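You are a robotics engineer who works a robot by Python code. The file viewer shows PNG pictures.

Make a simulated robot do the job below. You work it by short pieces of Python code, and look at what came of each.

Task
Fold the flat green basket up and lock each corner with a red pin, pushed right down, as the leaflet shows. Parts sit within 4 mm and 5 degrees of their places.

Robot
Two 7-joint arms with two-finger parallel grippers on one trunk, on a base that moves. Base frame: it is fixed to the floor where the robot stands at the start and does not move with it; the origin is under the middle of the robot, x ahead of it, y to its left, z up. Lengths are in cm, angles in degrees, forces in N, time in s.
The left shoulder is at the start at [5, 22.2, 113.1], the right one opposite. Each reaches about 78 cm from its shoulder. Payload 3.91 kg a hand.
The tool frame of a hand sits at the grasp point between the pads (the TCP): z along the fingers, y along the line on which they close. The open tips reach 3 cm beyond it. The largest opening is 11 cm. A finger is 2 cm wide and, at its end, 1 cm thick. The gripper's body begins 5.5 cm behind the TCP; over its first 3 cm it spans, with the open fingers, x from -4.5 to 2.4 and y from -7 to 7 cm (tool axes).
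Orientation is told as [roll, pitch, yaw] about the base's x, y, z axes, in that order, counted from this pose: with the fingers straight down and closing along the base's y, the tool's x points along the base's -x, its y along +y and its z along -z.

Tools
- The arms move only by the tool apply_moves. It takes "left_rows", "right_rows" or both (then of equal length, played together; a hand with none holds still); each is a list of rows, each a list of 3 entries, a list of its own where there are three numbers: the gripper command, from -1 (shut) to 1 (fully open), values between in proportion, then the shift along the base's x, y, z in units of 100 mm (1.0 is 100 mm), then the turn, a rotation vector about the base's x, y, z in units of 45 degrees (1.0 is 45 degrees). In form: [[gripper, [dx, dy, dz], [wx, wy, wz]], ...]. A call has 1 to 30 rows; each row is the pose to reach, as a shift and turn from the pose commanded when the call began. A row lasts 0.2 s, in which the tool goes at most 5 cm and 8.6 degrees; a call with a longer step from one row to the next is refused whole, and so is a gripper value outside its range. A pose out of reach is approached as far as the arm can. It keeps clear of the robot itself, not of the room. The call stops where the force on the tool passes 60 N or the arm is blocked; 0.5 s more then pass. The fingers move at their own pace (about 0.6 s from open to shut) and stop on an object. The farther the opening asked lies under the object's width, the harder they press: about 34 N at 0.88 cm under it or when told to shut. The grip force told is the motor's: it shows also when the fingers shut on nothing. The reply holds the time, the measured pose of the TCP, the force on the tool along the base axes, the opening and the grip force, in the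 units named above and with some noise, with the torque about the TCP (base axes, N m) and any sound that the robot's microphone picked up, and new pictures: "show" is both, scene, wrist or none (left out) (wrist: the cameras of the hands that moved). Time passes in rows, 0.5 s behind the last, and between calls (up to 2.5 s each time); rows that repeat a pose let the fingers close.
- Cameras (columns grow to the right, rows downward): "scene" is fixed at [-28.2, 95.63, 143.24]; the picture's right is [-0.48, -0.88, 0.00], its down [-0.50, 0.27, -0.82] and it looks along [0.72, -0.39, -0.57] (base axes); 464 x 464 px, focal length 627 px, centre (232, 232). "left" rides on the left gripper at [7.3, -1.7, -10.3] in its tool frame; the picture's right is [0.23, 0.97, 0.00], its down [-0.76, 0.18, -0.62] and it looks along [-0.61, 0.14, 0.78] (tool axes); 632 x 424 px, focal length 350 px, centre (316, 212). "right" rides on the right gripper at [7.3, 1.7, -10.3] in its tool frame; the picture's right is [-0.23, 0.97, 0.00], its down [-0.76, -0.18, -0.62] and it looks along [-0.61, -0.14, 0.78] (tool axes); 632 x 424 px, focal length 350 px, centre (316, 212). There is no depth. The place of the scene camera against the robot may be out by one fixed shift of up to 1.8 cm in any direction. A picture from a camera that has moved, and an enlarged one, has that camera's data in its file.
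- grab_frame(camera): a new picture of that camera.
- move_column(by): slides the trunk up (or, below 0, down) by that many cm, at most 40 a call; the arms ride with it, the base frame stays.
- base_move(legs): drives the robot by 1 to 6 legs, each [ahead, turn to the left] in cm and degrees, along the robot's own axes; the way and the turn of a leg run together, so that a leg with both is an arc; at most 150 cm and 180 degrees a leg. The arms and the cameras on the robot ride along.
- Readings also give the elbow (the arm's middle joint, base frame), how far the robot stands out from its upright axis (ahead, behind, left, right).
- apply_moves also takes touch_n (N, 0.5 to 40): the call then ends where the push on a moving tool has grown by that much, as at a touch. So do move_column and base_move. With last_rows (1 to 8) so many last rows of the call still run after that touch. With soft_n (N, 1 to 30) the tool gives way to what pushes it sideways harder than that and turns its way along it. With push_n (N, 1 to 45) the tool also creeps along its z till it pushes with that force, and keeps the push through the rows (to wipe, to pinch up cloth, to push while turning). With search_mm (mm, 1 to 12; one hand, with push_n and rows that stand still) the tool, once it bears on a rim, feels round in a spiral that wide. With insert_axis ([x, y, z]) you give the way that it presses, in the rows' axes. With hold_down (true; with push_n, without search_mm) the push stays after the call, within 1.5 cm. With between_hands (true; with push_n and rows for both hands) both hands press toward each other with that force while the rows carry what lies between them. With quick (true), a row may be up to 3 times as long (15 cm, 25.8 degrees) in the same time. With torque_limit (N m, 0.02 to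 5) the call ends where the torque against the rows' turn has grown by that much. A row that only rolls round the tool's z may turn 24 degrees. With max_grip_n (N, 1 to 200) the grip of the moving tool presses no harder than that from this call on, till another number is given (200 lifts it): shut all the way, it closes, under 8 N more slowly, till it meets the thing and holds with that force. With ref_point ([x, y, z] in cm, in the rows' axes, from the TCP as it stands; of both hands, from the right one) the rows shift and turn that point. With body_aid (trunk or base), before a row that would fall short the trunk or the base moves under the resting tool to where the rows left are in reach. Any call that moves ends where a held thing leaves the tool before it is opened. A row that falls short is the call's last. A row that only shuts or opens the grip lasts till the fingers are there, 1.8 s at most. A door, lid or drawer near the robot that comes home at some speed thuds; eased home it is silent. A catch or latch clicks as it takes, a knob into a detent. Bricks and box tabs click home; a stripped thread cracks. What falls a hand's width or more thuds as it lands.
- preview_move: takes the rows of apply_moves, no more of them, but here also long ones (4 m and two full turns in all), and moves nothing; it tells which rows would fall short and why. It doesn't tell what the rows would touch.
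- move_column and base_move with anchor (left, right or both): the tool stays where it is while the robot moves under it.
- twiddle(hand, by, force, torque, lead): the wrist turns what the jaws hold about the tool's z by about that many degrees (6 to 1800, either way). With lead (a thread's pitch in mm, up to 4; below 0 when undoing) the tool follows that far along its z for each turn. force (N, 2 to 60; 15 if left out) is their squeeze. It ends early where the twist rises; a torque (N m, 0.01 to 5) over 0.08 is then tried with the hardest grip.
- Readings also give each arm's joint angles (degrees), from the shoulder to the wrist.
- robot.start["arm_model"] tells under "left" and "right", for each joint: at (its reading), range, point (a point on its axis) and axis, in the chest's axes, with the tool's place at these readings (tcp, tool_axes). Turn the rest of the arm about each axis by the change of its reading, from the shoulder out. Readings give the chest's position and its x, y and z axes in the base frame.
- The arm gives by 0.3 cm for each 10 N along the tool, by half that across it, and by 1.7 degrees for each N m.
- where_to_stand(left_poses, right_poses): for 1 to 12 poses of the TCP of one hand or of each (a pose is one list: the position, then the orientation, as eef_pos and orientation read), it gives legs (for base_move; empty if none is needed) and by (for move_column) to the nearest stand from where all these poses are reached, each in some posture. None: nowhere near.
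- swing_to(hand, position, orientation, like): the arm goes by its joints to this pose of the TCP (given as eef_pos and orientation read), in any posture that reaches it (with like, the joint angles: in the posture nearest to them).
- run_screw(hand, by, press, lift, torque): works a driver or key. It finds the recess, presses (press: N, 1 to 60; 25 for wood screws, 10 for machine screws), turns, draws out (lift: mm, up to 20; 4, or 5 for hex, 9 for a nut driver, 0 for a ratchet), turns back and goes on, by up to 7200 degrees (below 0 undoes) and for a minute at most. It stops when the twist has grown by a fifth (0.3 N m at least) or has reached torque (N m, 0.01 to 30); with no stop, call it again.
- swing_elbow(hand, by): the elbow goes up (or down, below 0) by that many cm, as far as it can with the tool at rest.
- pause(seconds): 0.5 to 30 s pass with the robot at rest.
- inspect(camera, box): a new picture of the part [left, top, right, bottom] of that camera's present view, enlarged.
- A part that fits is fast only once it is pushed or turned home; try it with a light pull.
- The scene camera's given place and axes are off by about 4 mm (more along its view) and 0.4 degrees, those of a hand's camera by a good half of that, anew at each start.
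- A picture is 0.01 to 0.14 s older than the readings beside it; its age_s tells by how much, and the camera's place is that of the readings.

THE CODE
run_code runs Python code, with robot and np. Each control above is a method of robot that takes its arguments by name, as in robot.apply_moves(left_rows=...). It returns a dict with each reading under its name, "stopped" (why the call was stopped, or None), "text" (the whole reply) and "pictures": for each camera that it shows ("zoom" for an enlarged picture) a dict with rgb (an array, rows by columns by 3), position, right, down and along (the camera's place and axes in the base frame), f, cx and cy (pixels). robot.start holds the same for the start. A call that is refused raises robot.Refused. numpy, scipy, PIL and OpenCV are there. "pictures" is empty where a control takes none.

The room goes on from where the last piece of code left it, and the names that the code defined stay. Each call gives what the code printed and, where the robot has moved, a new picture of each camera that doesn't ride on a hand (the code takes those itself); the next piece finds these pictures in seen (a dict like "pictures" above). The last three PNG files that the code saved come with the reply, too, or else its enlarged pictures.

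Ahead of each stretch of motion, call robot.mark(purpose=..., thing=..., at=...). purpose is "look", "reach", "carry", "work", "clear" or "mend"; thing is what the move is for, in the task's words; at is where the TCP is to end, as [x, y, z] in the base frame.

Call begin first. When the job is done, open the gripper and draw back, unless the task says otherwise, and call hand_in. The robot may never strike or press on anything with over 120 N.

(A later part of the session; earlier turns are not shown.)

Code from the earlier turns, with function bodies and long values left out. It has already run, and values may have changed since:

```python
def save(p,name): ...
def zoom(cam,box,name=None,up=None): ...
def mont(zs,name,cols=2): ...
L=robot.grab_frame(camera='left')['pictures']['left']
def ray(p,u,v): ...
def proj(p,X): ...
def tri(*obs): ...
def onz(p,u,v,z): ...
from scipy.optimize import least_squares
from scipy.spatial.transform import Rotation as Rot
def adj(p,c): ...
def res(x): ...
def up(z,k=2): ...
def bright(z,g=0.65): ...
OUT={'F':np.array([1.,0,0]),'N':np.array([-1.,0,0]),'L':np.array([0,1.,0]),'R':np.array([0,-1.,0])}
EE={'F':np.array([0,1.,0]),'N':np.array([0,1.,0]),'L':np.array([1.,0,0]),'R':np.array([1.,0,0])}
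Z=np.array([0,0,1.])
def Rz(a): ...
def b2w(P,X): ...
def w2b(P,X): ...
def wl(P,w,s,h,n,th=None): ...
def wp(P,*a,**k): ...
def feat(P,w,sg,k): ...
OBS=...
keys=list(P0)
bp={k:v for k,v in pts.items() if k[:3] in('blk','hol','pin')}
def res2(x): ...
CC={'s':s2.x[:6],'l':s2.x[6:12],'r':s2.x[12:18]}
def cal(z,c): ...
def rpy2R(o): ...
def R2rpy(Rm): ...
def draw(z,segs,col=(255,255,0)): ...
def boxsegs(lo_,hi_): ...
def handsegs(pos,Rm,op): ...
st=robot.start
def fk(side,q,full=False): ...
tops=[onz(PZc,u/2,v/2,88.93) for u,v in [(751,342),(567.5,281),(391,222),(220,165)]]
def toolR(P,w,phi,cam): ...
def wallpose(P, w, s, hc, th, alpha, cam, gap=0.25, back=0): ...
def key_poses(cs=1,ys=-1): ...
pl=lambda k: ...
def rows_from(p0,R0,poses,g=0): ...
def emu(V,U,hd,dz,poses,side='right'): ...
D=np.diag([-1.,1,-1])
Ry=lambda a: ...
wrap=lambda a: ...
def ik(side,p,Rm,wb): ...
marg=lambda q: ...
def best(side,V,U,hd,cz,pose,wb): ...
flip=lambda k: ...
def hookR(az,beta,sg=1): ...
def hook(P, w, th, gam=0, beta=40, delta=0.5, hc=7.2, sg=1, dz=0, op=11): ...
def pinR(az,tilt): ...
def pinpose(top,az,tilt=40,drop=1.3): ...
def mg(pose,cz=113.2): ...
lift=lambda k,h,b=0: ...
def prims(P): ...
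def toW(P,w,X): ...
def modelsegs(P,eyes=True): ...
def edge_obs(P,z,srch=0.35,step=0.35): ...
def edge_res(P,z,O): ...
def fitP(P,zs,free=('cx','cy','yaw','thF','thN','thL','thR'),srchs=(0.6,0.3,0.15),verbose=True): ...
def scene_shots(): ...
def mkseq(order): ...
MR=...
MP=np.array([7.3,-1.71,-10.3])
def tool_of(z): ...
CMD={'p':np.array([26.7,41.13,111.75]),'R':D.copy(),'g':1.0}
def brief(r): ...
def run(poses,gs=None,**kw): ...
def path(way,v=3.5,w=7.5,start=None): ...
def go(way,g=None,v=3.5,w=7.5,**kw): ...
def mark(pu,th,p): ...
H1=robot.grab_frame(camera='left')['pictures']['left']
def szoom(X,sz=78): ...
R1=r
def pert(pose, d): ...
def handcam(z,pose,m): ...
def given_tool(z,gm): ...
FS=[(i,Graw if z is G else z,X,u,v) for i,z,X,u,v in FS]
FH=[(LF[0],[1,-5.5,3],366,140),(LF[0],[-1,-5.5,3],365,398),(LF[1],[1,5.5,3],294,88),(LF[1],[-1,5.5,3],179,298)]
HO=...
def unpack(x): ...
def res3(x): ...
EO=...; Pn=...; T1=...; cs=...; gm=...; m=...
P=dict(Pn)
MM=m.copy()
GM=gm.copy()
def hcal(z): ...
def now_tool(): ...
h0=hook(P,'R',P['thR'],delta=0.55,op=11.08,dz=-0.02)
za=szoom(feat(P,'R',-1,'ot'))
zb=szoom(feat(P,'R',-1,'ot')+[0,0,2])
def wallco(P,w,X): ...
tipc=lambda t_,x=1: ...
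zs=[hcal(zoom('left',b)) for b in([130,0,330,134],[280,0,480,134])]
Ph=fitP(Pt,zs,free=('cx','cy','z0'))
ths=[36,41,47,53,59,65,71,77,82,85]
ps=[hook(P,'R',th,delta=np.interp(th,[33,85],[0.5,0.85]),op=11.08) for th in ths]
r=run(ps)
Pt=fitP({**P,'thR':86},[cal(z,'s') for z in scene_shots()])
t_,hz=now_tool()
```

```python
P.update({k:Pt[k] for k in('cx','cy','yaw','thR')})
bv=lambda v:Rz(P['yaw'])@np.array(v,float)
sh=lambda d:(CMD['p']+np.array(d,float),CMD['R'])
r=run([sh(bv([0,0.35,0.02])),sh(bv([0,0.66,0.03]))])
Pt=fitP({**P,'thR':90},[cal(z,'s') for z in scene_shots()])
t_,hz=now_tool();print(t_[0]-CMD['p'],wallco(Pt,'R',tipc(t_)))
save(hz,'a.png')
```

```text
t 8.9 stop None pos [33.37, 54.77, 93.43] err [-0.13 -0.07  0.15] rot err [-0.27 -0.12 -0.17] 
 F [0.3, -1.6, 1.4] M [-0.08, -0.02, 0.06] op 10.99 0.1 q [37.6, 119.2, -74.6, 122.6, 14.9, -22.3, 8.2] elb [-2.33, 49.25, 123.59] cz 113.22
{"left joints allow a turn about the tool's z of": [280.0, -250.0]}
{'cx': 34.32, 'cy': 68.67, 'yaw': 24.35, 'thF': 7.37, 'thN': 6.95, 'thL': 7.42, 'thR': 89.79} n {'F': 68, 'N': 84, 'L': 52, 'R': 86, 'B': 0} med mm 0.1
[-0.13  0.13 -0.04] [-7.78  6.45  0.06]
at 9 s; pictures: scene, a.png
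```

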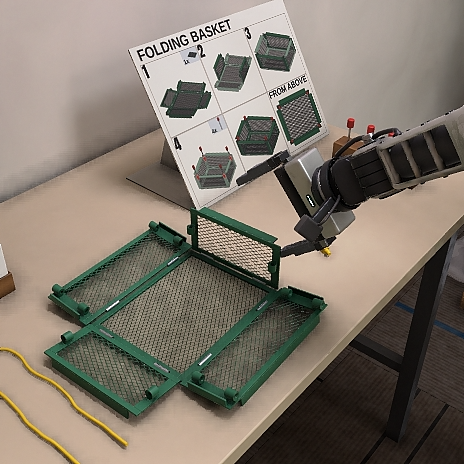

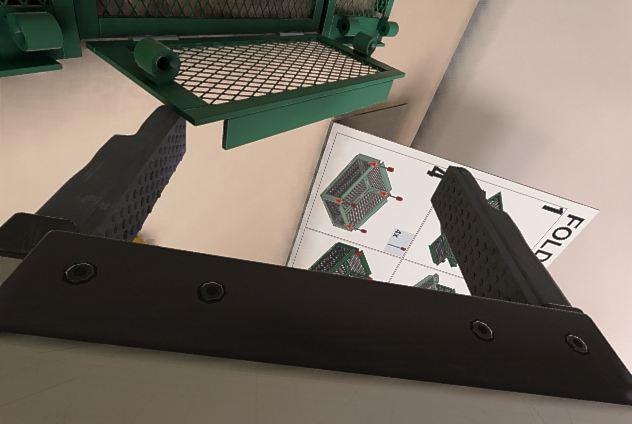

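```python
P.update({k:Pt[k] for k in('cx','cy','yaw','thR')});P['thL']=7.5
gL=10
h0=hook(P,'L',7.5,gL,delta=0.55,op=11.08)
pre=lift(h0,1.0,1.6)
way=[sh(bv([-1.0,-0.3,0.15])),sh(bv([-3.2,0.2,0.4])),(pre[0]+bv([-1.5,-6,4.2]),pre[1]),pre]
print(robot.preview_move(left_rows=rows_from(CMD['p'],CMD['R'],way+[h0,hook(P,'L',45,gL),hook(P,'L',90,4)]))['text'])
mark('reach','left short wall of the green basket',h0[0])
r=go(way,v=3)
Pt=fitP(P,[cal(z,'s') for z in scene_shots()])
t_,hz=now_tool();print(t_[0]-CMD['p'],wallco(Pt,'L',tipc(t_,-1)),w2b(Pt,tipc(t_,-1)))
S2=szoom(tipc(t_,-1),70);R2=r;H2=robot.grab_frame(camera='left')['pictures']['left']
save(draw(bright(up(cal(S2,'s'))),handsegs(*t_,11.08)[:24]),'a.png');save(hz,'b.png')
```

```text
every row is in reach
t 12.1 stop None pos [19.1, 82.93, 88.26] err [ 0.02 -0.12  0.1 ] rot err [-0.06  0.08 -0.15] 
 F [0.5, 0.1, -0.3] M [0.01, -0.02, 0.02] op 10.99 0.1 q [68.9, 106.6, -117.7, 53.3, 11.8, 26.9, 7.1] elb [-1.89, 51.05, 114.69] cz 113.22
{"left joints allow a turn about the tool's z of": [210.0, -180.0]}
{'cx': 34.3, 'cy': 68.7, 'yaw': 24.27, 'thF': 7.26, 'thN': 6.75, 'thL': 7.45, 'thR': 89.62} n {'F': 69, 'N': 20, 'L': 31, 'R': 87, 'B': 0} med mm 0.1
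[-0.26  0.03 -0.1 ] [-9.33  7.26  0.33] [-9.33 18.31  1.79]
at 12 s; pictures: scene, a.png, b.png
```

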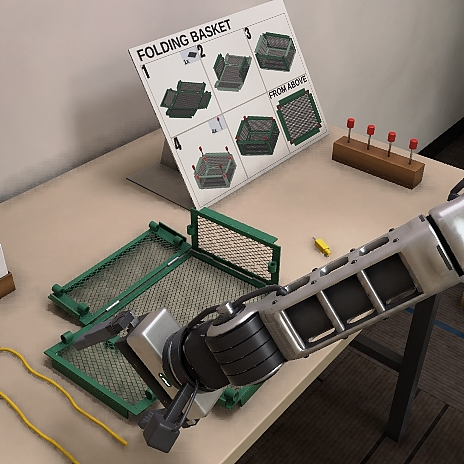

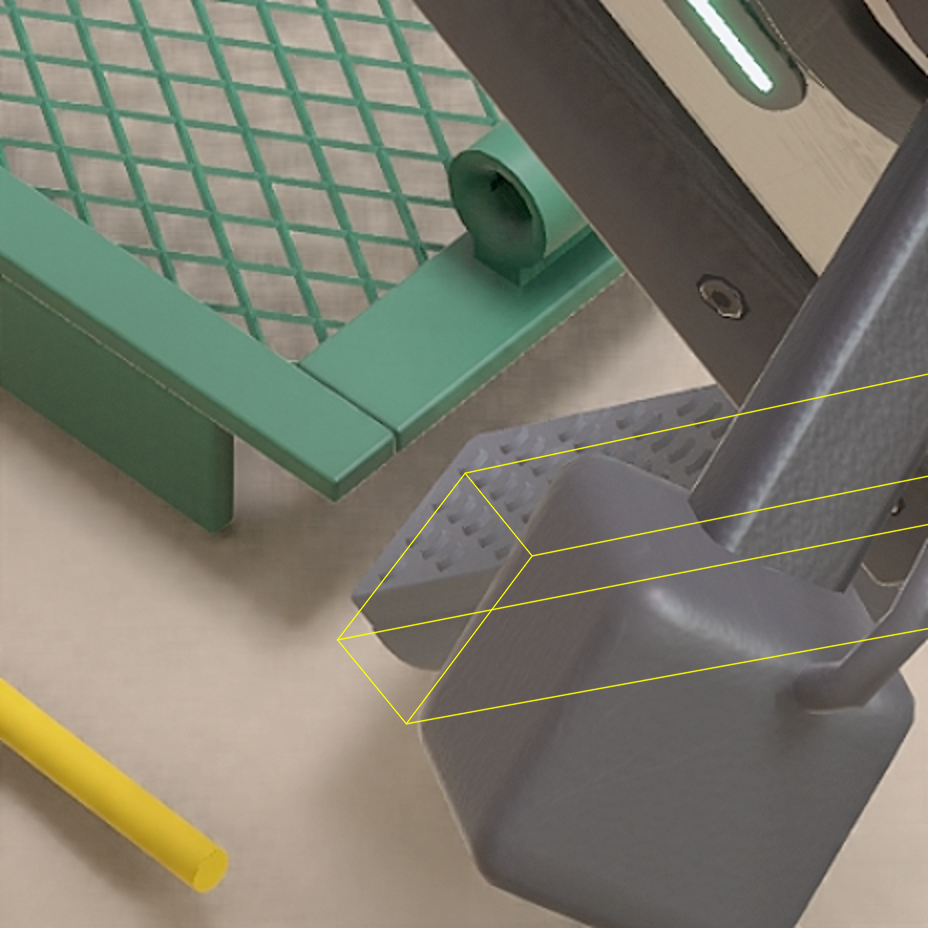

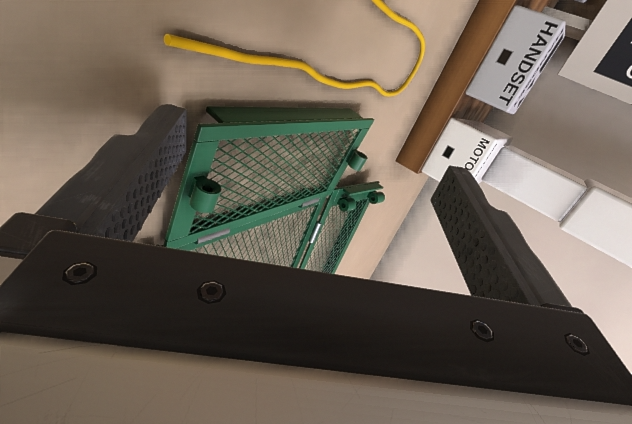

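```python
for i in range(4):
    r_=robot.grab_frame(camera='left');z=r_['pictures']['left'];print(z['position'],z['along'],z['age_s'],tool_of(z)[0]-CMD['p'],list(r_.keys()))
def fkw(r):
    p_,R_=fk('left',r['left_joint angles']);return p_+r['chest position'],R_
for r_,z in((st,L),(R1,H1),(R2,H2)): print(r_['left_eef_pos'],fkw(r_)[0],tool_of(z)[0],r_['chest position'],r_['robot x, y, heading'])
HZ2=[zoom('left',b) for b in([150,95,330,216],[250,95,430,216],[130,140,310,261])]
Ph=fitP(Pt,[hcal(z) for z in HZ2],free=('cx','cy','z0','yaw'));print(wallco(Ph,'L',tipc(t_,-1)),w2b(Ph,tipc(t_,-1)))
```

```text
[ 7.45 84.01 93.42] [ 0.91 -0.11 -0.4 ] 0.041 [-0.1  -0.02 -0.07] ['stopped', 'text', 'taken', 'pictures']
[ 7.45 84.01 93.42] [ 0.91 -0.11 -0.4 ] 0.041 [-0.1  -0.02 -0.07] ['stopped', 'text', 'taken', 'pictures']
[ 7.45 84.01 93.42] [ 0.91 -0.11 -0.4 ] 0.041 [-0.1  -0.02 -0.07] ['stopped', 'text', 'taken', 'pictures']
[ 7.45 84.01 93.42] [ 0.91 -0.11 -0.4 ] 0.041 [-0.1  -0.02 -0.07] ['stopped', 'text', 'taken', 'pictures']
[26.64, 41.06, 111.7] [ 26.68  41.22 111.84] [ 26.85  41.26 111.7 ] [-0.06, 0.1, 113.22] [-0.13, 0.09, -0.0]
[34.61, 47.9, 88.23] [34.54 47.92 88.33] [34.79 47.77 88.24] [-0.06, 0.09, 113.22] [-0.13, 0.09, -0.0]
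[19.1, 82.93, 88.26] [18.9  83.09 88.32] [18.98 83.03 88.09] [-0.07, 0.09, 113.22] [-0.13, 0.09, -0.0]
{'cx': 33.99, 'cy': 68.82, 'z0': 79.94, 'yaw': 24.06} n {'F': 5, 'N': 0, 'L': 55, 'R': 0, 'B': 0} med mm 0.05
[-9.16  7.02  0.53] [-9.16 18.04  1.96]
at 12 s; pictures: 112_zoom.png, 113_zoom.png, 114_zoom.png
```

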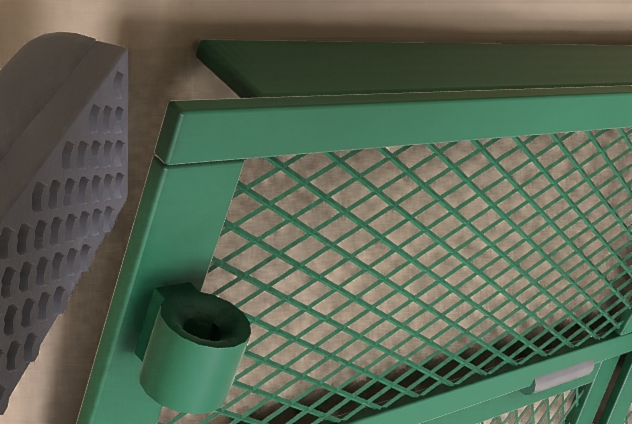

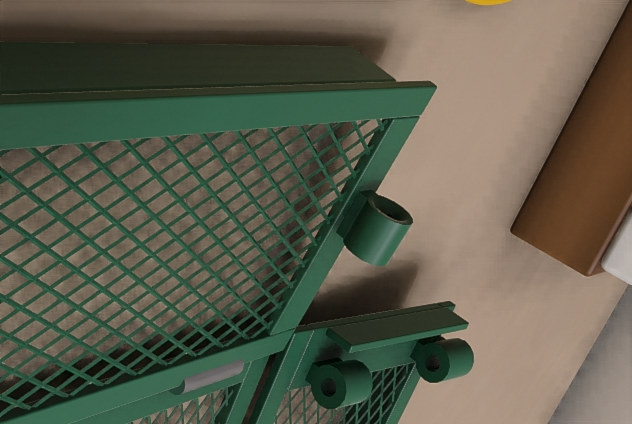

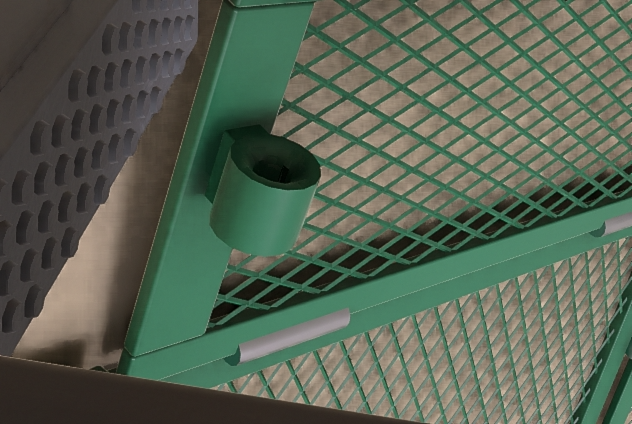

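```python
SS2=scene_shots()
hz2=[hcal(z) for z in HZ2]
shots=[dict(z=L,read=st,cmd=(np.array([26.76,41.14,111.66]),D)),dict(z=H1,read=R1,cmd=(np.array([34.61,47.85,88.22]),hookR(23.75,40))),
       dict(z=H2,read=R2,cmd=(CMD['p'].copy(),CMD['R'].copy()))]
bk=('cx','cy','yaw','thL','thR')
EO2=[(z,edge_obs(Ph,hcal(z),0.15)) for z in HZ2];ES2=[(z,edge_obs(Pt,cal(z,'s'),0.15)) for z in SS2]
FS+= [(2,up(S2),[1,-5.5,3],350,599),(2,up(S2),[-1,-5.5,3],472,435)]
HO2=[(HZ2[0],'L',-1,'ot',180,112),(HZ2[0],'L',-1,'ob',169,100),(HZ2[0],'L',-1,'fl',198,39),(HZ2[1],'L',1,'ot',438,85),(HZ2[2],'L',-1,'Mt',276,162),(HZ2[2],'L',-1,'ht',125,376)]
def res4(x,ret=False):
    cs,m,cr,c0,fg=x[:6],x[6:12],x[12:18],x[18:24],x[24:27];ds=x[27:45].reshape(3,6);P=dict(zip(keys,x[50:]));P2={**P,**dict(zip(bk,x[45:50]))}
    out=[cs[:3]/1.0,cs[3:]/0.35,m[:3]/0.2,m[3:]/0.4,cr[:3]/0.2,cr[3:]/0.2,c0[:3]/0.15,c0[3:]/0.1,fg/[0.04,0.04,0.05],[P['h0']/0.01]]
    T=[];rv=lambda A,B:np.degrees(Rot.from_matrix(A@B.T).as_rotvec())
    for sh_,d in zip(shots,ds):
        t_=pert(sh_['cmd'],d+c0);T.append(t_);g_=tool_of(sh_['z'])
        out+=[d[:3]/0.05,d[3:]/0.1,(t_[0]-sh_['read']['left_eef_pos'])/0.08,(t_[0]-g_[0])/0.1,rv(t_[1],g_[1])/0.12,rv(t_[1],rpy2R(sh_['read']['left_orientation']))/0.12]
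    if ret: return cs,m,cr,c0,fg,ds,P,P2,T
    fc=lambda X:np.array(X)+np.sign(X)*fg
    for k,o in bp.items():
        ob=[(adj(p,cs) if c=='s' else adj(p,cr) if c=='r' else handcam(p,T[0],m),u,v) for c,p,u,v in o];X,_=tri(*ob)
        for p,u,v in ob: out.append((proj(p,X)-[u,v])/1.2)
        if k=='blkBot': out.append([(X[2]-P['z0'])/0.05])
    for w in 'FNLR': out.append([(feat(P,w,1,'fl')[2]-0.04-P['z0'])/0.05])
    for c,p,w,sg,f,u,v in OBS:
        if c=='s': out.append(proj(adj(p,cs),feat(P,w,sg,f))-[u,v])
    for i,p,w,sg,f,u,v,sd in HO: out.append((proj(handcam(p,T[i],m),feat(P,w,sg,f))-[u,v])/sd)
    for p,w,sg,f,u,v in HO2: out.append((proj(handcam(p,T[2],m),feat(P2,w,sg,f))-[u,v])/2)
    for i,z,O in EO: out.append(edge_res(P,handcam(z,T[i],m),O)/0.05)
    for z,O in EO2: out.append(edge_res(P2,handcam(z,T[2],m),O)/0.05)
    for z,O in ES2: out.append(edge_res(P2,adj(z,cs),O)/0.06)
    for i,z,X,u,v in FS: out.append((proj(adj(z,cs),T[i][0]+T[i][1]@fc(X))-[u,v])/2)
    for z,X,u,v in FH: out.append((proj(handcam(z,(np.zeros(3),np.eye(3)),m),fc(X))-[u,v])/3)
    return np.concatenate(out)
s4=least_squares(res4,np.r_[CC['s'],MM,np.zeros(33),[Pt[k] for k in bk],[Pn[k] for k in keys]],loss='soft_l1')
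cs,m,cr,c0,fg,ds,Pn,P2,T=res4(s4.x,True)
print(s4.cost,'cs',cs,'\nm',m,'\ncr',cr,'\nc0',c0,'\nfg',fg,'\n',ds);print({k:round(float(v),2) for k,v in P2.items()});print(s4.fun[-20:])
print(wallco(P2,'L',tipc(T[2],-1)),w2b(P2,tipc(T[2],-1)))
```

```text
64.17242404948257 cs [ 0.19  0.26 -0.94 -0.07  0.67 -0.09] 
m [ 0.02 -0.16  0.15 -0.02 -0.07 -0.04] 
cr [-0.06 -0.05  0.   -0.03 -0.01 -0.02] 
c0 [ 0.    0.01  0.03  0.02 -0.02 -0.02] 
fg [-0.02  0.05 -0.04] 
 [[-0.01  0.04  0.    0.12 -0.01  0.02]
 [-0.    0.02 -0.02 -0.03 -0.12  0.03]
 [ 0.01 -0.13  0.02 -0.04  0.11 -0.11]]
{'cx': 34.33, 'cy': 68.7, 'yaw': 24.25, 'z0': 80.07, 'dl': 8.68, 'ds': 11.15, 'zh': 0.54, 'H': 7.93, 'h0': -0.01, 't': 0.12, 'Ll': 11.59, 'Ls': 8.36, 'thF': 7.26, 'thN': 7.26, 'thL': 7.33, 'thR': 89.83, 'lip0': 1.37, 'lip1': 7.33, 'lipn': 1.08, 'es_l': 10.17, 'es_s': 7.69, 'en': 0.96, 'eU': 7.95, 'eM': 5.18, 'eL': 2.55, 'el': 1.21, 'eUl': 1.41, 'fd': 1.54, 'fl': 9.39, 'fs': 6.87, 'bx': 8.49, 'by': 11.0}
[-0.57 -0.3  -0.96  0.    0.37 -0.44 -0.03  0.43 -0.79 -0.73  0.26  0.31 -0.29 -0.61 -0.21 -0.14 -0.12  0.01  0.01 -0.08]
[-9.17  7.04  0.55] [-9.17 18.06  1.98]
at 12 s; pictures: 116_zoom.png, 117_zoom.png, 118_zoom.png
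```

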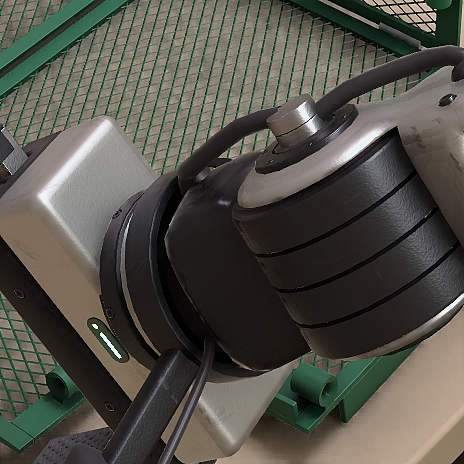

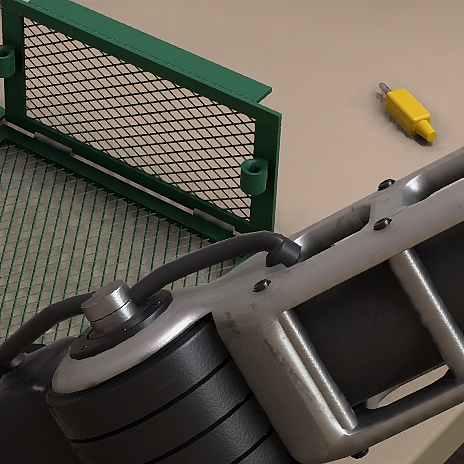

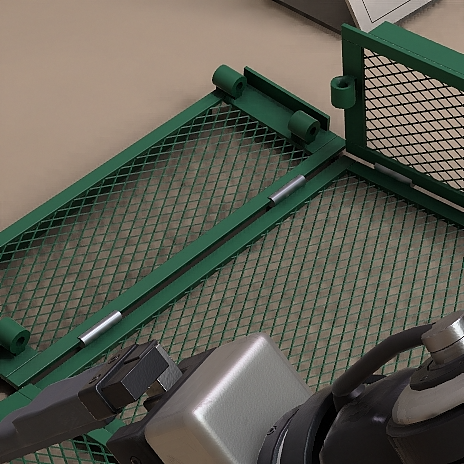

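```python
P=dict(P2);CC['s']=cs.copy();MM=m.copy();GM=np.zeros(6);CC['r']=cr.copy()
def hcal(z): return handcam(z,(CMD['p'],CMD['R']),MM)
off=np.array([0,0.1,-0.04]);ofs=lambda k,o:(k[0]+o,k[1])
h0=ofs(hook(P,'L',7.35,10,delta=0.55,hc=7.3,op=11.08),off)
r=go([lift(h0,0.05,0.8),h0],v=0.7)
za=szoom(feat(P,'L',-1,'ot'))
if np.linalg.norm(r['left_ft_force'])<5:
    ths=[8.5,11,15,20,25,31,37,43,49,55,61,67,73,79,84,88,90]
    ps=[ofs(hook(P,'L',th,np.interp(th,[15,80],[10,3]),delta=np.interp(th,[15,85],[0.55,0.95]),hc=7.3,op=11.08),off) for th in ths]
    mark('work','fold up the left short wall',ps[-1][0])
    r=run(ps)
Pt=fitP({**P,'thL':89},[cal(z,'s') for z in scene_shots()])
mont([za,robot.grab_frame(camera='left')['pictures']['left']],'a.png')
```

```text
t 13.1 stop None pos [20.0, 83.99, 87.17] err [-0.09 -0.    0.08] rot err [ 0.03  0.14 -0.05] 
 F [0.1, 0.0, -1.0] M [0.08, 0.02, -0.02] op 10.99 0.0 q [72.9, 101.8, -124.5, 46.6, 15.9, 29.3, 6.0] elb [0.29, 51.86, 113.46] cz 113.22
{"left joints allow a turn about the tool's z of": [210.0, -180.0]}
t 17.2 stop None pos [23.5, 77.6, 93.31] err [-0.09  0.06  0.07] rot err [ 0.22  0.   -0.05] 
 F [-1.4, 0.6, 0.4] M [0.02, 0.04, -0.02] op 10.99 0.1 q [52.8, 115.1, -95.3, 72.9, -1.2, 21.4, 16.7] elb [-3.65, 49.77, 119.56] cz 113.22
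{"left joints allow a turn about the tool's z of": [230.0, -200.0]}
{'cx': 34.64, 'cy': 68.72, 'yaw': 23.14, 'thF': 7.44, 'thN': 7.19, 'thL': 61.44, 'thR': 89.85} n {'F': 61, 'N': 83, 'L': 59, 'R': 37, 'B': 57} med mm 0.1
at 17 s; pictures: scene, a.png
```

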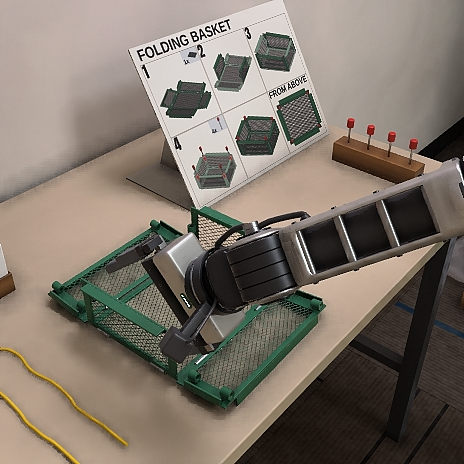

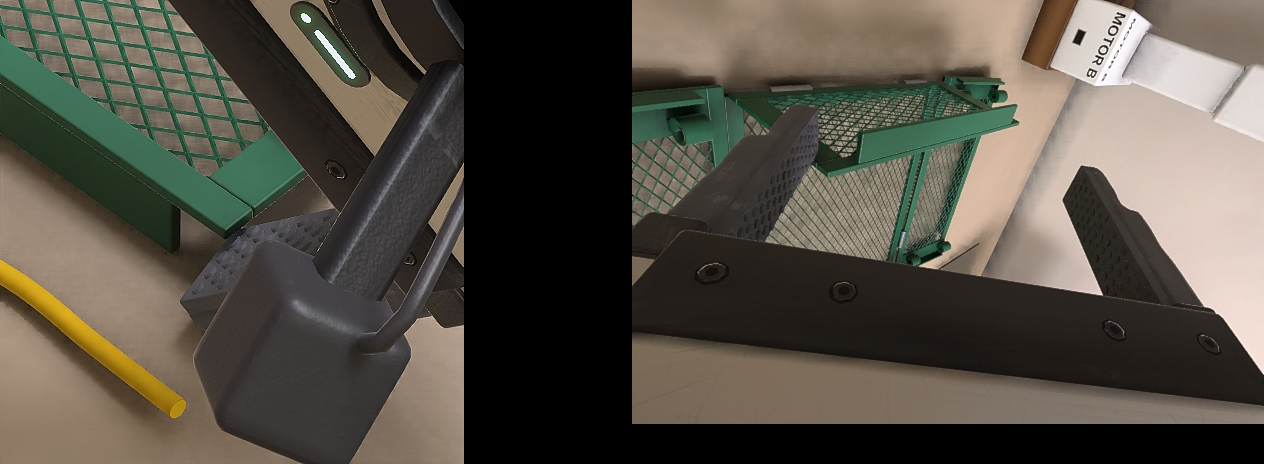

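```python
Pq={**P,'cx':Pt['cx'],'cy':Pt['cy'],'yaw':Pt['yaw'],'thL':90}
def fitP(P,zs,free=('cx','cy','yaw','thF','thN','thL','thR'),srchs=(0.6,0.3,0.15),verbose=True,sd=0.7):
    P=dict(P);x0=np.array([P[k] for k in free])
    for sr in srchs:
        Os=[[o for o in edge_obs(P,z,sr) if not(o[0]!='B' and o[1][1]<0.3 and P['th'+o[0]]>45)] for z in zs]
        f=lambda x:np.concatenate([edge_res({**P,**dict(zip(free,x))},z,O)/0.03 for z,O in zip(zs,Os)]+[(x-x0)/3])
        s_=least_squares(f,[P[k] for k in free],loss='soft_l1' if sr>0.2 else 'cauchy');P.update(zip(free,s_.x))
    if verbose: print({k:round(float(P[k]),2) for k in free},'n',{w:sum(x[0]==w for O in Os for x in O) for w in'FNLRB'},'med mm',round(float(np.median(abs(s_.fun)))*0.3,2))
    return P
SS=[cal(z,'s') for z in scene_shots()]
Pq=fitP(Pq,SS,free=('cx','cy','yaw'))
za=cal(zoom('scene',[70,265,150,345]),'s');zb=hcal(zoom('left',[60,40,400,268]))
mont([draw(bright(za),modelsegs(Pq)),draw(bright(zb),modelsegs(Pq)),bright(za),bright(zb)],'a.png')
```

```text
{'cx': 34.65, 'cy': 68.72, 'yaw': 23.14} n {'F': 62, 'N': 80, 'L': 0, 'R': 37, 'B': 60} med mm 0.15
at 17 s; pictures: a.png
```

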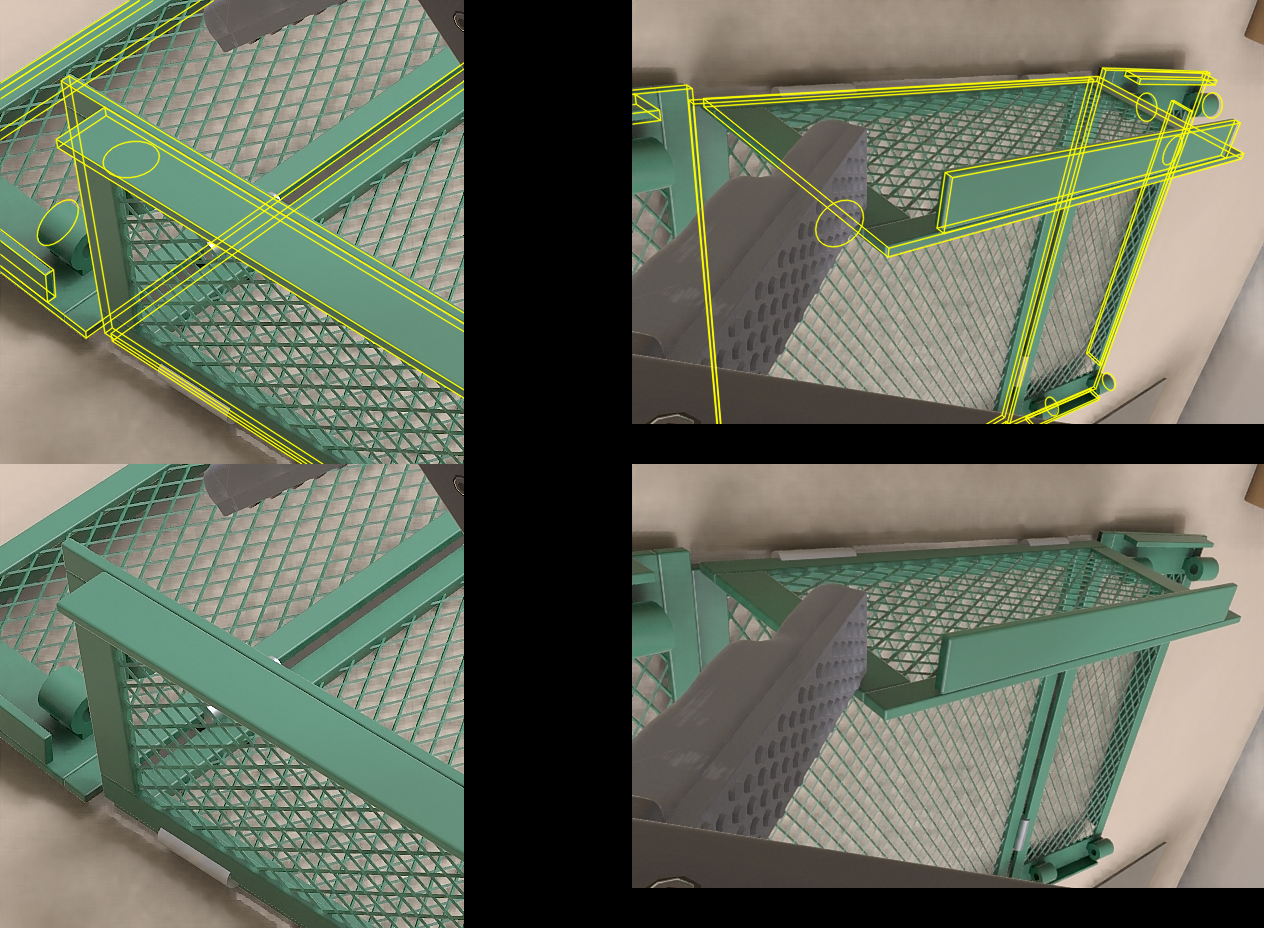

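```python
P.update({k:Pq[k] for k in('cx','cy','yaw')});P['thL']=90;P['thR']=89.9
def radial(P,th,e=0.8,beta=40,s=10.85):
    Rm=hookR(P['yaw'],beta)
    if th<=beta: tip=wp(P,'N',s,P['H'],-P['t'],th)+Rm[:,2]*e
    else: tip=wp(P,'N',s,P['H']-e-0.3*(th-beta)/50,-P['t'],th)
    return tip-Rm@[0,-5.54,3],Rm
h0=radial(P,7.3);pre=lift(h0,1.0,1.7)
way=[sh(bv([-1.1,0.3,0.15])),sh(bv([-3.5,0.1,0.1])),lift(h0,3,2.0),pre]
seq=way+[h0,radial(P,45),radial(P,90),lift(radial(P,90),4,2),lift(hook(P,'F',7.3,40),10,2),hook(P,'F',7.3,40),hook(P,'F',45,30),hook(P,'F',90,15),lift(hook(P,'F',90,15),2,3),
  pinpose(tops[0]+[0,0,5],20),pinpose(tops[0],20),pinpose(tops[0]+[0,0,9],20),pinpose(b2w(P,[7.7,10.2,18]),60)]
print(robot.preview_move(left_rows=rows_from(CMD['p'],CMD['R'],seq))['text'])
mark('reach','near long wall of the green basket',h0[0])
r=go(way,v=2.2)
za=cal(szoom(feat(P,'N',1,'ot'),70),'s');zb=hcal(zoom('left',[100,40,340,201]))
mont([draw(bright(za),modelsegs(P)+handsegs(CMD['p'],CMD['R'],11.08)[:24]),draw(bright(zb),modelsegs(P))],'a.png')
```

```text
every row is in reach
t 19.8 stop None pos [15.56, 72.32, 88.15] err [-0.13 -0.1  -0.01] rot err [ 0.22 -0.01  0.06] 
 F [0.6, -0.1, -0.4] M [-0.01, -0.02, 0.01] op 10.99 0.0 q [73.5, 126.9, -115.3, 83.7, -0.7, 22.1, 0.2] elb [-11.01, 46.97, 117.01] cz 113.22
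{"left joints allow a turn about the tool's z of": [220.0, -210.0]}
at 20 s; pictures: scene, a.png
```

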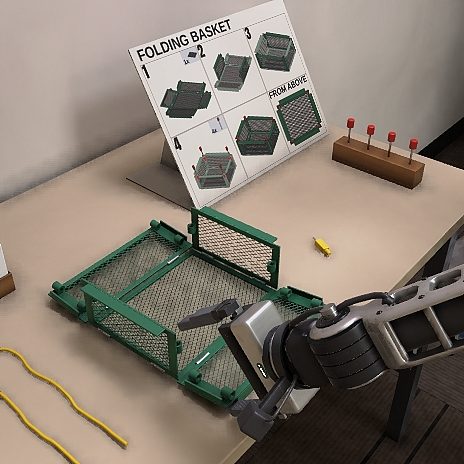

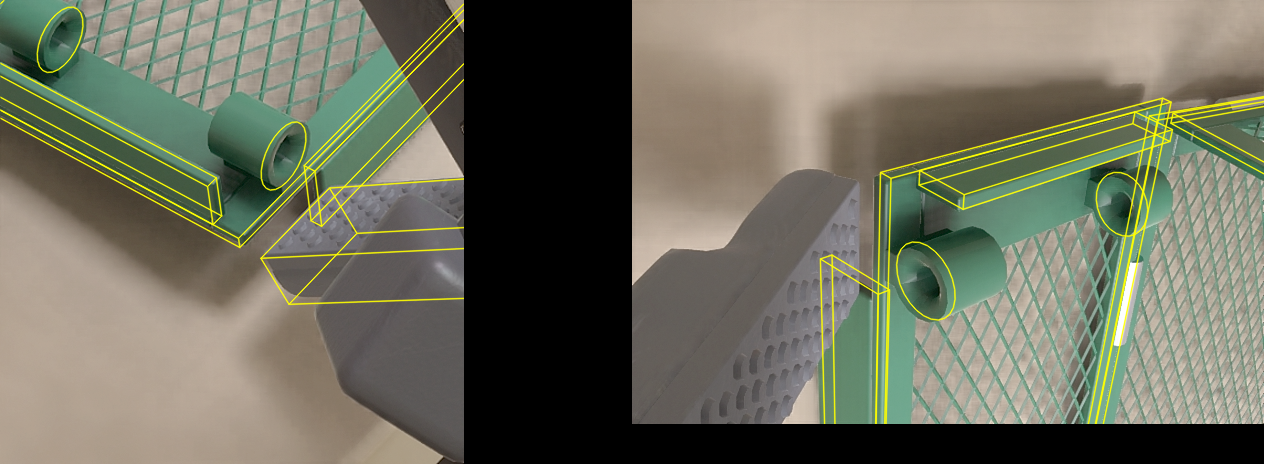

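```python
r=go([lift(h0,0.03,0.9),h0],v=0.7)
if np.linalg.norm(r['left_ft_force'])<5:
    ps=[radial(P,th) for th in[8.5,11,15,20,25,31,37,43,49,55,61,67,73,78,81]]
    mark('work','fold up the near long wall',radial(P,90)[0])
    r=run(ps)
Pq=fitP({**P,'thN':81},[cal(z,'s') for z in scene_shots()],free=('cx','cy','yaw','thN'))
za=cal(szoom(b2w(P,[-9,-11,5]),70),'s');zb=hcal(zoom('left',[100,40,480,295]))
mont([draw(bright(za),modelsegs(Pq)),bright(zb)],'a.png')
```

```text
t 21.0 stop None pos [16.75, 73.0, 87.26] err [-0.13  0.07  0.1 ] rot err [0.18 0.08 0.06] 
 F [-0.9, -0.3, 0.8] M [0.03, 0.02, 0.0] op 10.99 0.0 q [75.1, 124.1, -116.7, 81.2, -0.3, 21.7, 0.2] elb [-9.85, 47.83, 116.1] cz 113.22
{"left joints allow a turn about the tool's z of": [220.0, -210.0]}
t 24.5 stop None pos [22.32, 75.36, 93.7] err [-0.15  0.05  0.14] rot err [0.18 0.08 0.06] 
 F [-0.8, 0.2, 0.2] M [-0.04, 0.02, -0.02] op 10.99 0.1 q [55.4, 119.0, -97.1, 77.8, -1.2, 23.3, 12.7] elb [-5.44, 49.08, 120.12] cz 113.22
{"left joints allow a turn about the tool's z of": [220.0, -200.0]}
{'cx': 34.87, 'cy': 68.7, 'yaw': 22.84, 'thN': 81.0} n {'F': 65, 'N': 0, 'L': 0, 'R': 46, 'B': 58} med mm 0.07
at 24 s; pictures: scene, a.png
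```

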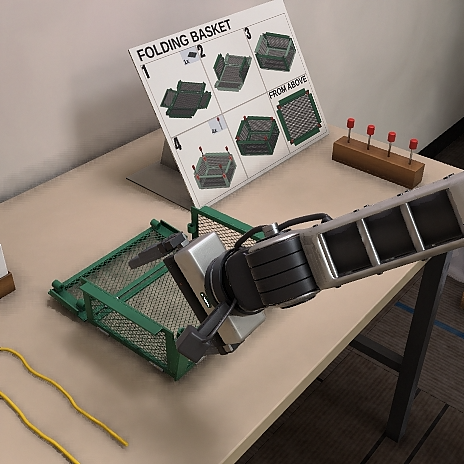

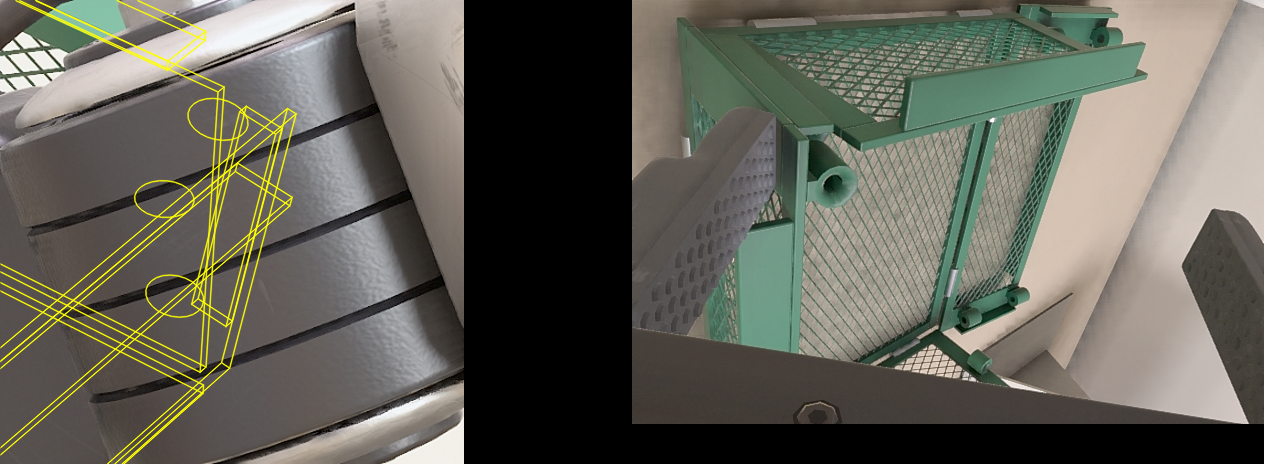

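```python
P.update({k:Pq[k] for k in('cx','cy','yaw')})
r=run([radial(P,th) for th in[84,87,89.5,90.7]])
Pq=fitP({**P,'thN':90},[cal(z,'s') for z in scene_shots()],free=('cx','cy','yaw'))
zb=hcal(zoom('left',[100,40,400,241]))
mont([draw(bright(zb),modelsegs(Pq)),bright(zb)],'a.png')
```

```text
t 25.4 stop None pos [23.75, 75.73, 93.76] err [-0.05 -0.08  0.15] rot err [ 0.05  0.13 -0.14] 
 F [-1.1, -0.8, 1.5] M [0.0, 0.09, -0.02] op 10.99 0.1 q [53.7, 116.8, -95.2, 75.4, -1.6, 24.0, 13.8] elb [-4.69, 49.96, 120.26] cz 113.22
{"left joints allow a turn about the tool's z of": [220.0, -200.0]}
{'cx': 34.93, 'cy': 68.73, 'yaw': 22.64} n {'F': 69, 'N': 0, 'L': 0, 'R': 36, 'B': 59} med mm 0.11
at 25 s; pictures: scene, a.png
```

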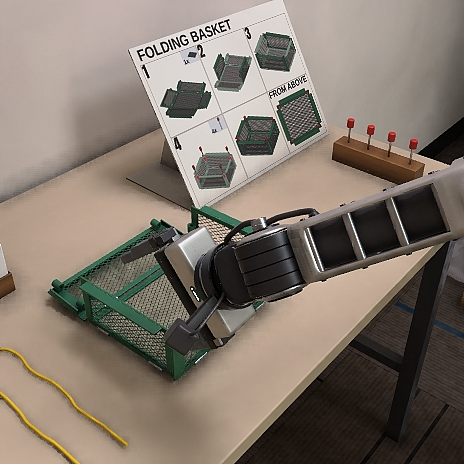

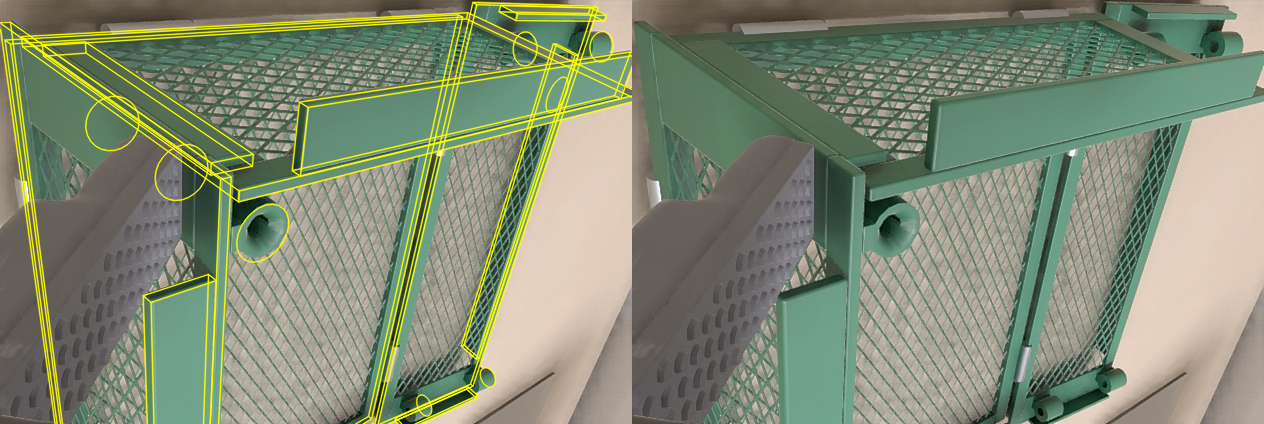

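```python
P.update({k:Pq[k] for k in('cx','cy','yaw')});P['thN']=90
S0=cal(robot.start['pictures']['scene'],'s')
la=onz(S0,197,214,P['z0']);lb=onz(S0,327,133,P['z0']);le=(lb-la)/np.linalg.norm(lb-la)
o_,d_=ray(S0,129,49);lt=o_+d_*((la-o_)@le)/(d_@le);lu=(lt-la)/np.linalg.norm(lt-la);print('leaflet',la,lb,lt)
def grid(a,b,s=0.6): return np.stack(np.meshgrid(*[np.linspace(x,y,max(2,int((y-x)/s)+1)) for x,y in zip(a,b)]),-1).reshape(-1,3)
def handpts(op):
    f=np.vstack([grid([-1,op/2,0.2],[1,op/2+1,3],0.4),grid([-1,op/2,-5.5],[1,op/2+1.6,0.3])])
    return dict(fing=np.vstack([f,f*[1,-1,1]]),body=np.vstack([grid([-4.5,-7,-11],[2.4,7,-5.5],1),grid([-4.5,-4.5,-24],[4.5,4.5,-11],1.5)]),cam=MP+grid([-1.4,-1.4,-2.8],[1.4,1.4,0.3])@MR.T)
bd=lambda X,a,b:np.linalg.norm(np.maximum(np.maximum(np.array(a)-X,X-np.array(b)),0),axis=1).min()
EXTRA=[]
def dist_room(X,P):
    b=w2b(P,X);d=[]
    for w,a_,b_,e in prims(P):
        if w=='B': continue
        th=np.radians(P['th'+w]);o=OUT[w];c=(b-wl(P,w,0,0,0))@np.stack([EE[w],np.cos(th)*o+np.sin(th)*Z,-np.sin(th)*o+np.cos(th)*Z],1);d.append(bd(c,a_,b_))
    dl=bd((X-la)@np.stack([le,lu,np.cross(le,lu)],1),[0,0,-0.4],[np.linalg.norm(lb-la),np.linalg.norm(lt-la),0.4])
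    return min(d),dl,min([bd(X,a_,b_) for a_,b_ in EXTRA]+[99])
def clear(ps,op=11,extra=None):
    H=handpts(op)
    if extra is not None: H['held']=extra
    for k,X in H.items():
        d=np.array([dist_room(p_+X@R_.T,P) for p_,R_ in ps]);print(k,'basket/leaflet/pins',d.min(0),d.argmin(0),end=' | ')
    print()
gF=36
h0=hook(P,'F',7.3,gF,delta=0.5,hc=7.35,op=11.08);pre=lift(h0,1.0,1.6)
Rmid=lambda f:hookR(P['yaw']+f*(90-gF),40)
way=[sh(bv([-1.2,0,0.9])),(CMD['p']+bv([-1.4,-1,4]),Rmid(0.05)),(b2w(P,[2,-4,17.8]),Rmid(0.55)),(pre[0]+bv([-1.0,-0.5,9]),Rmid(0.95)),pre]
clear(path(way,1,3)[2:]+[h0])
swF=[hook(P,'F',th,np.interp(th,[15,85],[gF,12]),delta=np.interp(th,[15,85],[0.5,1.0]),hc=7.35,op=11.08) for th in[8.5,11,15,20,25,31,37,43,49,55,61,67,73,78,81,90]]
clear(swF)
print(robot.preview_move(left_rows=rows_from(CMD['p'],CMD['R'],way+[h0]+swF))['text'])
```

```text
leaflet [55.96 56.52 80.07] [71.15 17.34 80.07] [ 69.32  61.7  106.59]
fing basket/leaflet/pins [ 0.06  2.79 99.  ] [48 47  0] | body basket/leaflet/pins [ 4.95  0.54 99.  ] [48 48  0] | cam basket/leaflet/pins [ 2.08 12.43 99.  ] [48 48  0] | 
fing basket/leaflet/pins [ 0.    2.87 99.  ] [2 0 0] | body basket/leaflet/pins [ 4.87  0.63 99.  ] [2 0 0] | cam basket/leaflet/pins [ 2.22 12.52 99.  ] [0 0 0] | 
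every row is in reach
at 25 s; pictures: scene
```

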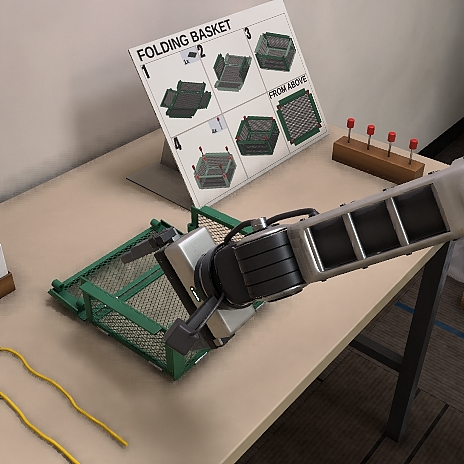

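```python
gF=41
h0=hook(P,'F',7.3,gF,delta=0.45,hc=7.35,op=11.08);pre=lift(h0,1.0,1.6)
way=[sh(bv([-1.2,0,0.9])),(CMD['p']+bv([-1.4,-1,4]),Rmid(0.05)),(b2w(P,[2,-4,17.8]),Rmid(0.55)),(pre[0]+bv([-1.0,-0.5,9]),Rmid(0.95)),pre]
clear(path(way,1,3)[2:-3]);clear([pre,h0])
mark('reach','far long wall of the green basket',h0[0])
r=go(way,v=3)
Pq=fitP(P,[cal(z,'s') for z in scene_shots()],free=('cx','cy','yaw','thN','thF'))
za=cal(szoom(feat(P,'F',-1,'ot'),90),'s');zb=hcal(zoom('left',[100,0,400,201]))
mont([draw(bright(za),modelsegs(P)+handsegs(CMD['p'],CMD['R'],11.08)[:24]),draw(bright(zb),[s_ for s_ in modelsegs(P) if ((s_-zb['position'])@zb['along']).min()>2])],'a.png')
```

```text
fing basket/leaflet/pins [ 0.4   3.83 99.  ] [ 0 44  0] | body basket/leaflet/pins [ 4.91  3.76 99.  ] [44 44  0] | cam basket/leaflet/pins [ 5.5  15.04 99.  ] [44 44  0] | 
fing basket/leaflet/pins [ 0.07  3.18 99.  ] [1 0 0] | body basket/leaflet/pins [ 4.33  1.24 99.  ] [1 1 0] | cam basket/leaflet/pins [ 1.96 12.96 99.  ] [1 1 0] | 
t 30.6 stop None pos [55.23, 64.56, 88.31] err [-0.06  0.09  0.21] rot err [ 0.16  0.16 -0.34] 
 F [0.1, 0.0, 0.6] M [0.02, 0.01, -0.02] op 10.99 0.0 q [52.1, 46.9, -34.9, 47.4, 9.2, -67.3, -21.1] elb [22.47, 43.45, 101.57] cz 113.22
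{"left joints allow a turn about the tool's z of": [160.0, -220.0]}
{'cx': 34.95, 'cy': 68.75, 'yaw': 22.43, 'thN': 90.31, 'thF': 7.44} n {'F': 69, 'N': 24, 'L': 0, 'R': 61, 'B': 148} med mm 0.11
at 31 s; pictures: scene, a.png
```

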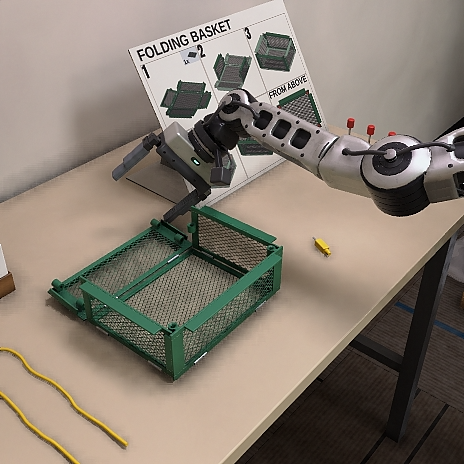

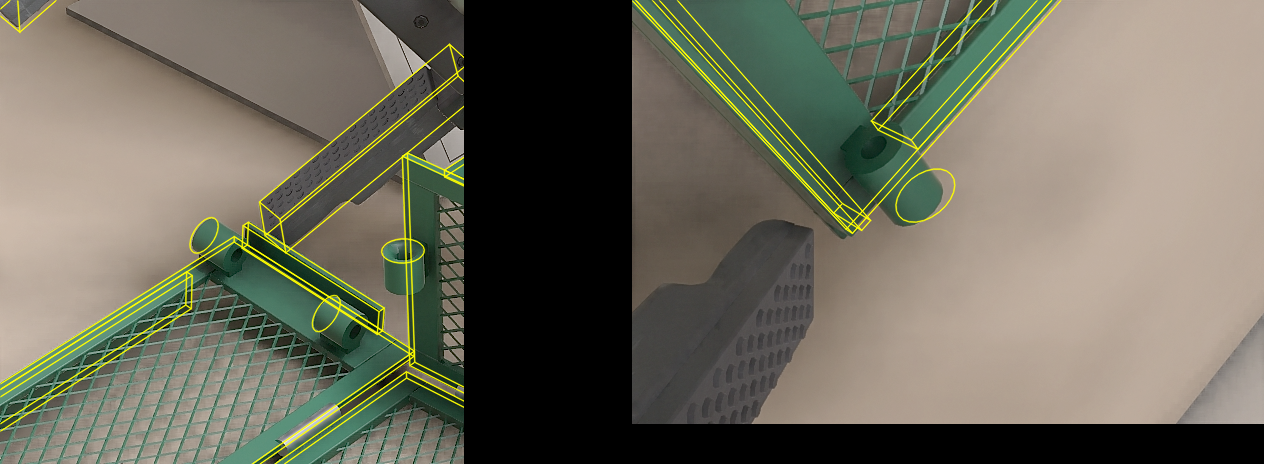

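```python
P.update({k:Pq[k] for k in('cx','cy','yaw')})
Ph=fitP(P,[zb,hcal(zoom('left',[120,20,300,141]))],free=('cx','cy'))
off=np.array([Ph['cx']-P['cx'],Ph['cy']-P['cy'],-0.1]);print(off,tool_of(robot.grab_frame(camera='left')['pictures']['left'])[0]-CMD['p'])
assert np.linalg.norm(off)<0.4
h0=ofs(hook(P,'F',7.3,gF,delta=0.42,hc=7.4,op=11.08),off)
r=go([lift(h0,0.03,0.8),h0],v=0.7)
za=zoom('left',[100,0,400,201])
if np.linalg.norm(r['left_ft_force'])<5:
    swF=lambda th,P:ofs(hook(P,'F',th,np.interp(th,[10,80],[gF,12]),delta=np.interp(th,[10,85],[0.45,1.0]),hc=np.interp(th,[10,85],[7.4,7.2]),op=11.08),off)
    mark('work','fold up the far long wall',swF(90,P)[0])
    r=run([swF(th,P) for th in[8.5,11,15,20,25,31,37,43,49,55,61,67,73,78,81]])
Pq=fitP({**P,'thF':80},[cal(z,'s') for z in scene_shots()],free=('cx','cy','yaw','thF'))
mont([za,zoom('left',[100,0,400,201])],'a.png')
```

```text
{'cx': 34.96, 'cy': 68.56} n {'F': 21, 'N': 0, 'L': 0, 'R': 0, 'B': 0} med mm 0.05
[ 0.01 -0.19 -0.1 ] [0.03 0.11 0.01]
t 31.9 stop None pos [55.6, 65.34, 87.07] err [-0.13 -0.03  0.03] rot err [ 0.16  0.16 -0.13] 
 F [0.7, 0.0, 0.9] M [-0.01, 0.01, -0.04] op 10.99 0.0 q [54.3, 44.8, -35.4, 40.6, 8.3, -63.0, -21.9] elb [23.84, 42.34, 101.65] cz 113.22
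{"left joints allow a turn about the tool's z of": [160.0, -210.0]}
t 35.2 stop None pos [49.1, 63.94, 93.06] err [-0.03 -0.09  0.11] rot err [ 0.02 -0.1  -0.13] 
 F [1.4, 0.1, 0.6] M [-0.02, -0.02, 0.01] op 10.99 0.1 q [56.3, 46.5, -32.7, 50.5, 2.4, -94.7, -5.6] elb [23.52, 43.43, 102.86] cz 113.22
{"left joints allow a turn about the tool's z of": [180.0, -190.0]}
{'cx': 34.46, 'cy': 69.05, 'yaw': 23.47, 'thF': 77.81} n {'F': 75, 'N': 24, 'L': 0, 'R': 54, 'B': 140} med mm 0.13
at 35 s; pictures: scene, a.png
```

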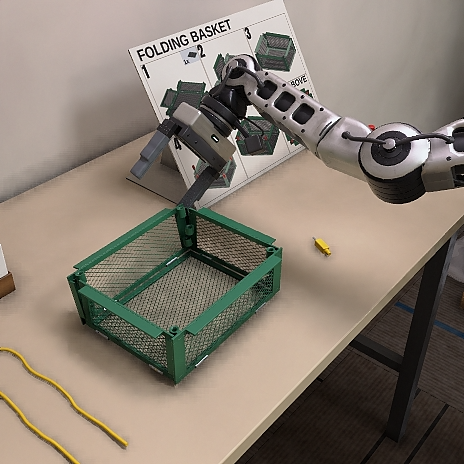

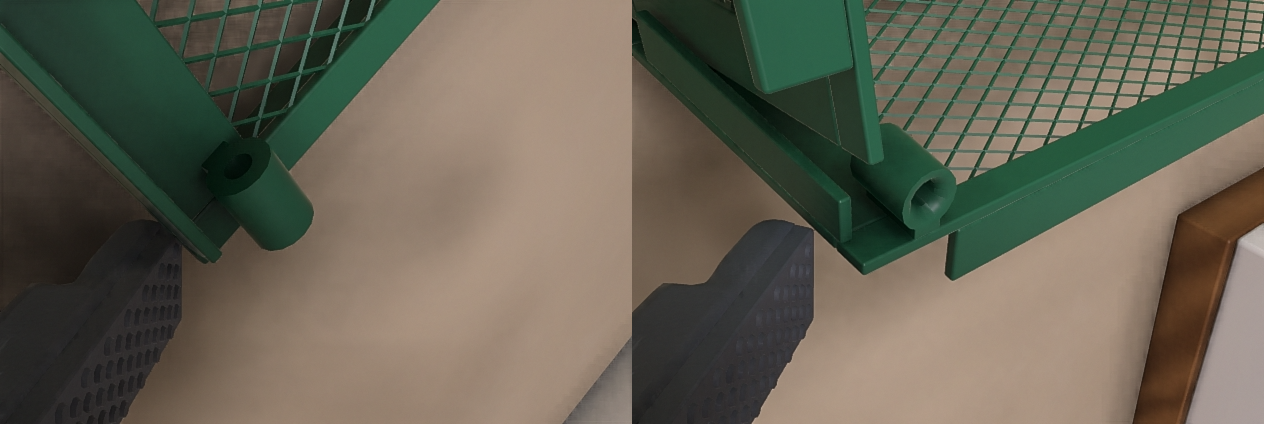

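```python
t_=(CMD['p'],CMD['R']);print(wallco(Pq,'F',tipc(t_)),wallco(Pq,'F',tipc(t_,-1)),-P['Ll'])
zs=[hcal(zoom('left',b)) for b in([100,0,400,201],[120,50,300,171])]
Ph=fitP(Pq,zs,free=('cx','cy','thF'));print(wallco(Ph,'F',tipc(t_)))
zb=hcal(zoom('left',[130,60,270,154]))
vis=lambda z,S:[s_ for s_ in S if ((s_-z['position'])@z['along']).min()>2]
mont([draw(bright(zb,0.5),vis(zb,modelsegs(Ph))+handsegs(*t_,11.08)[:24]),bright(szoom(tipc(t_),60),0.5),bright(zb,0.5),bright(szoom(b2w(Pq,[9,11,5]),80),0.5)],'a.png')
```

```text
[-11.49   6.38  -0.2 ] [-11.93   6.77  -2.05] -11.591516065627486
{'cx': 34.39, 'cy': 69.03, 'thF': 77.83} n {'F': 80, 'N': 0, 'L': 0, 'R': 0, 'B': 0} med mm 0.06
[-11.5    6.39  -0.27]
at 35 s; pictures: a.png
```

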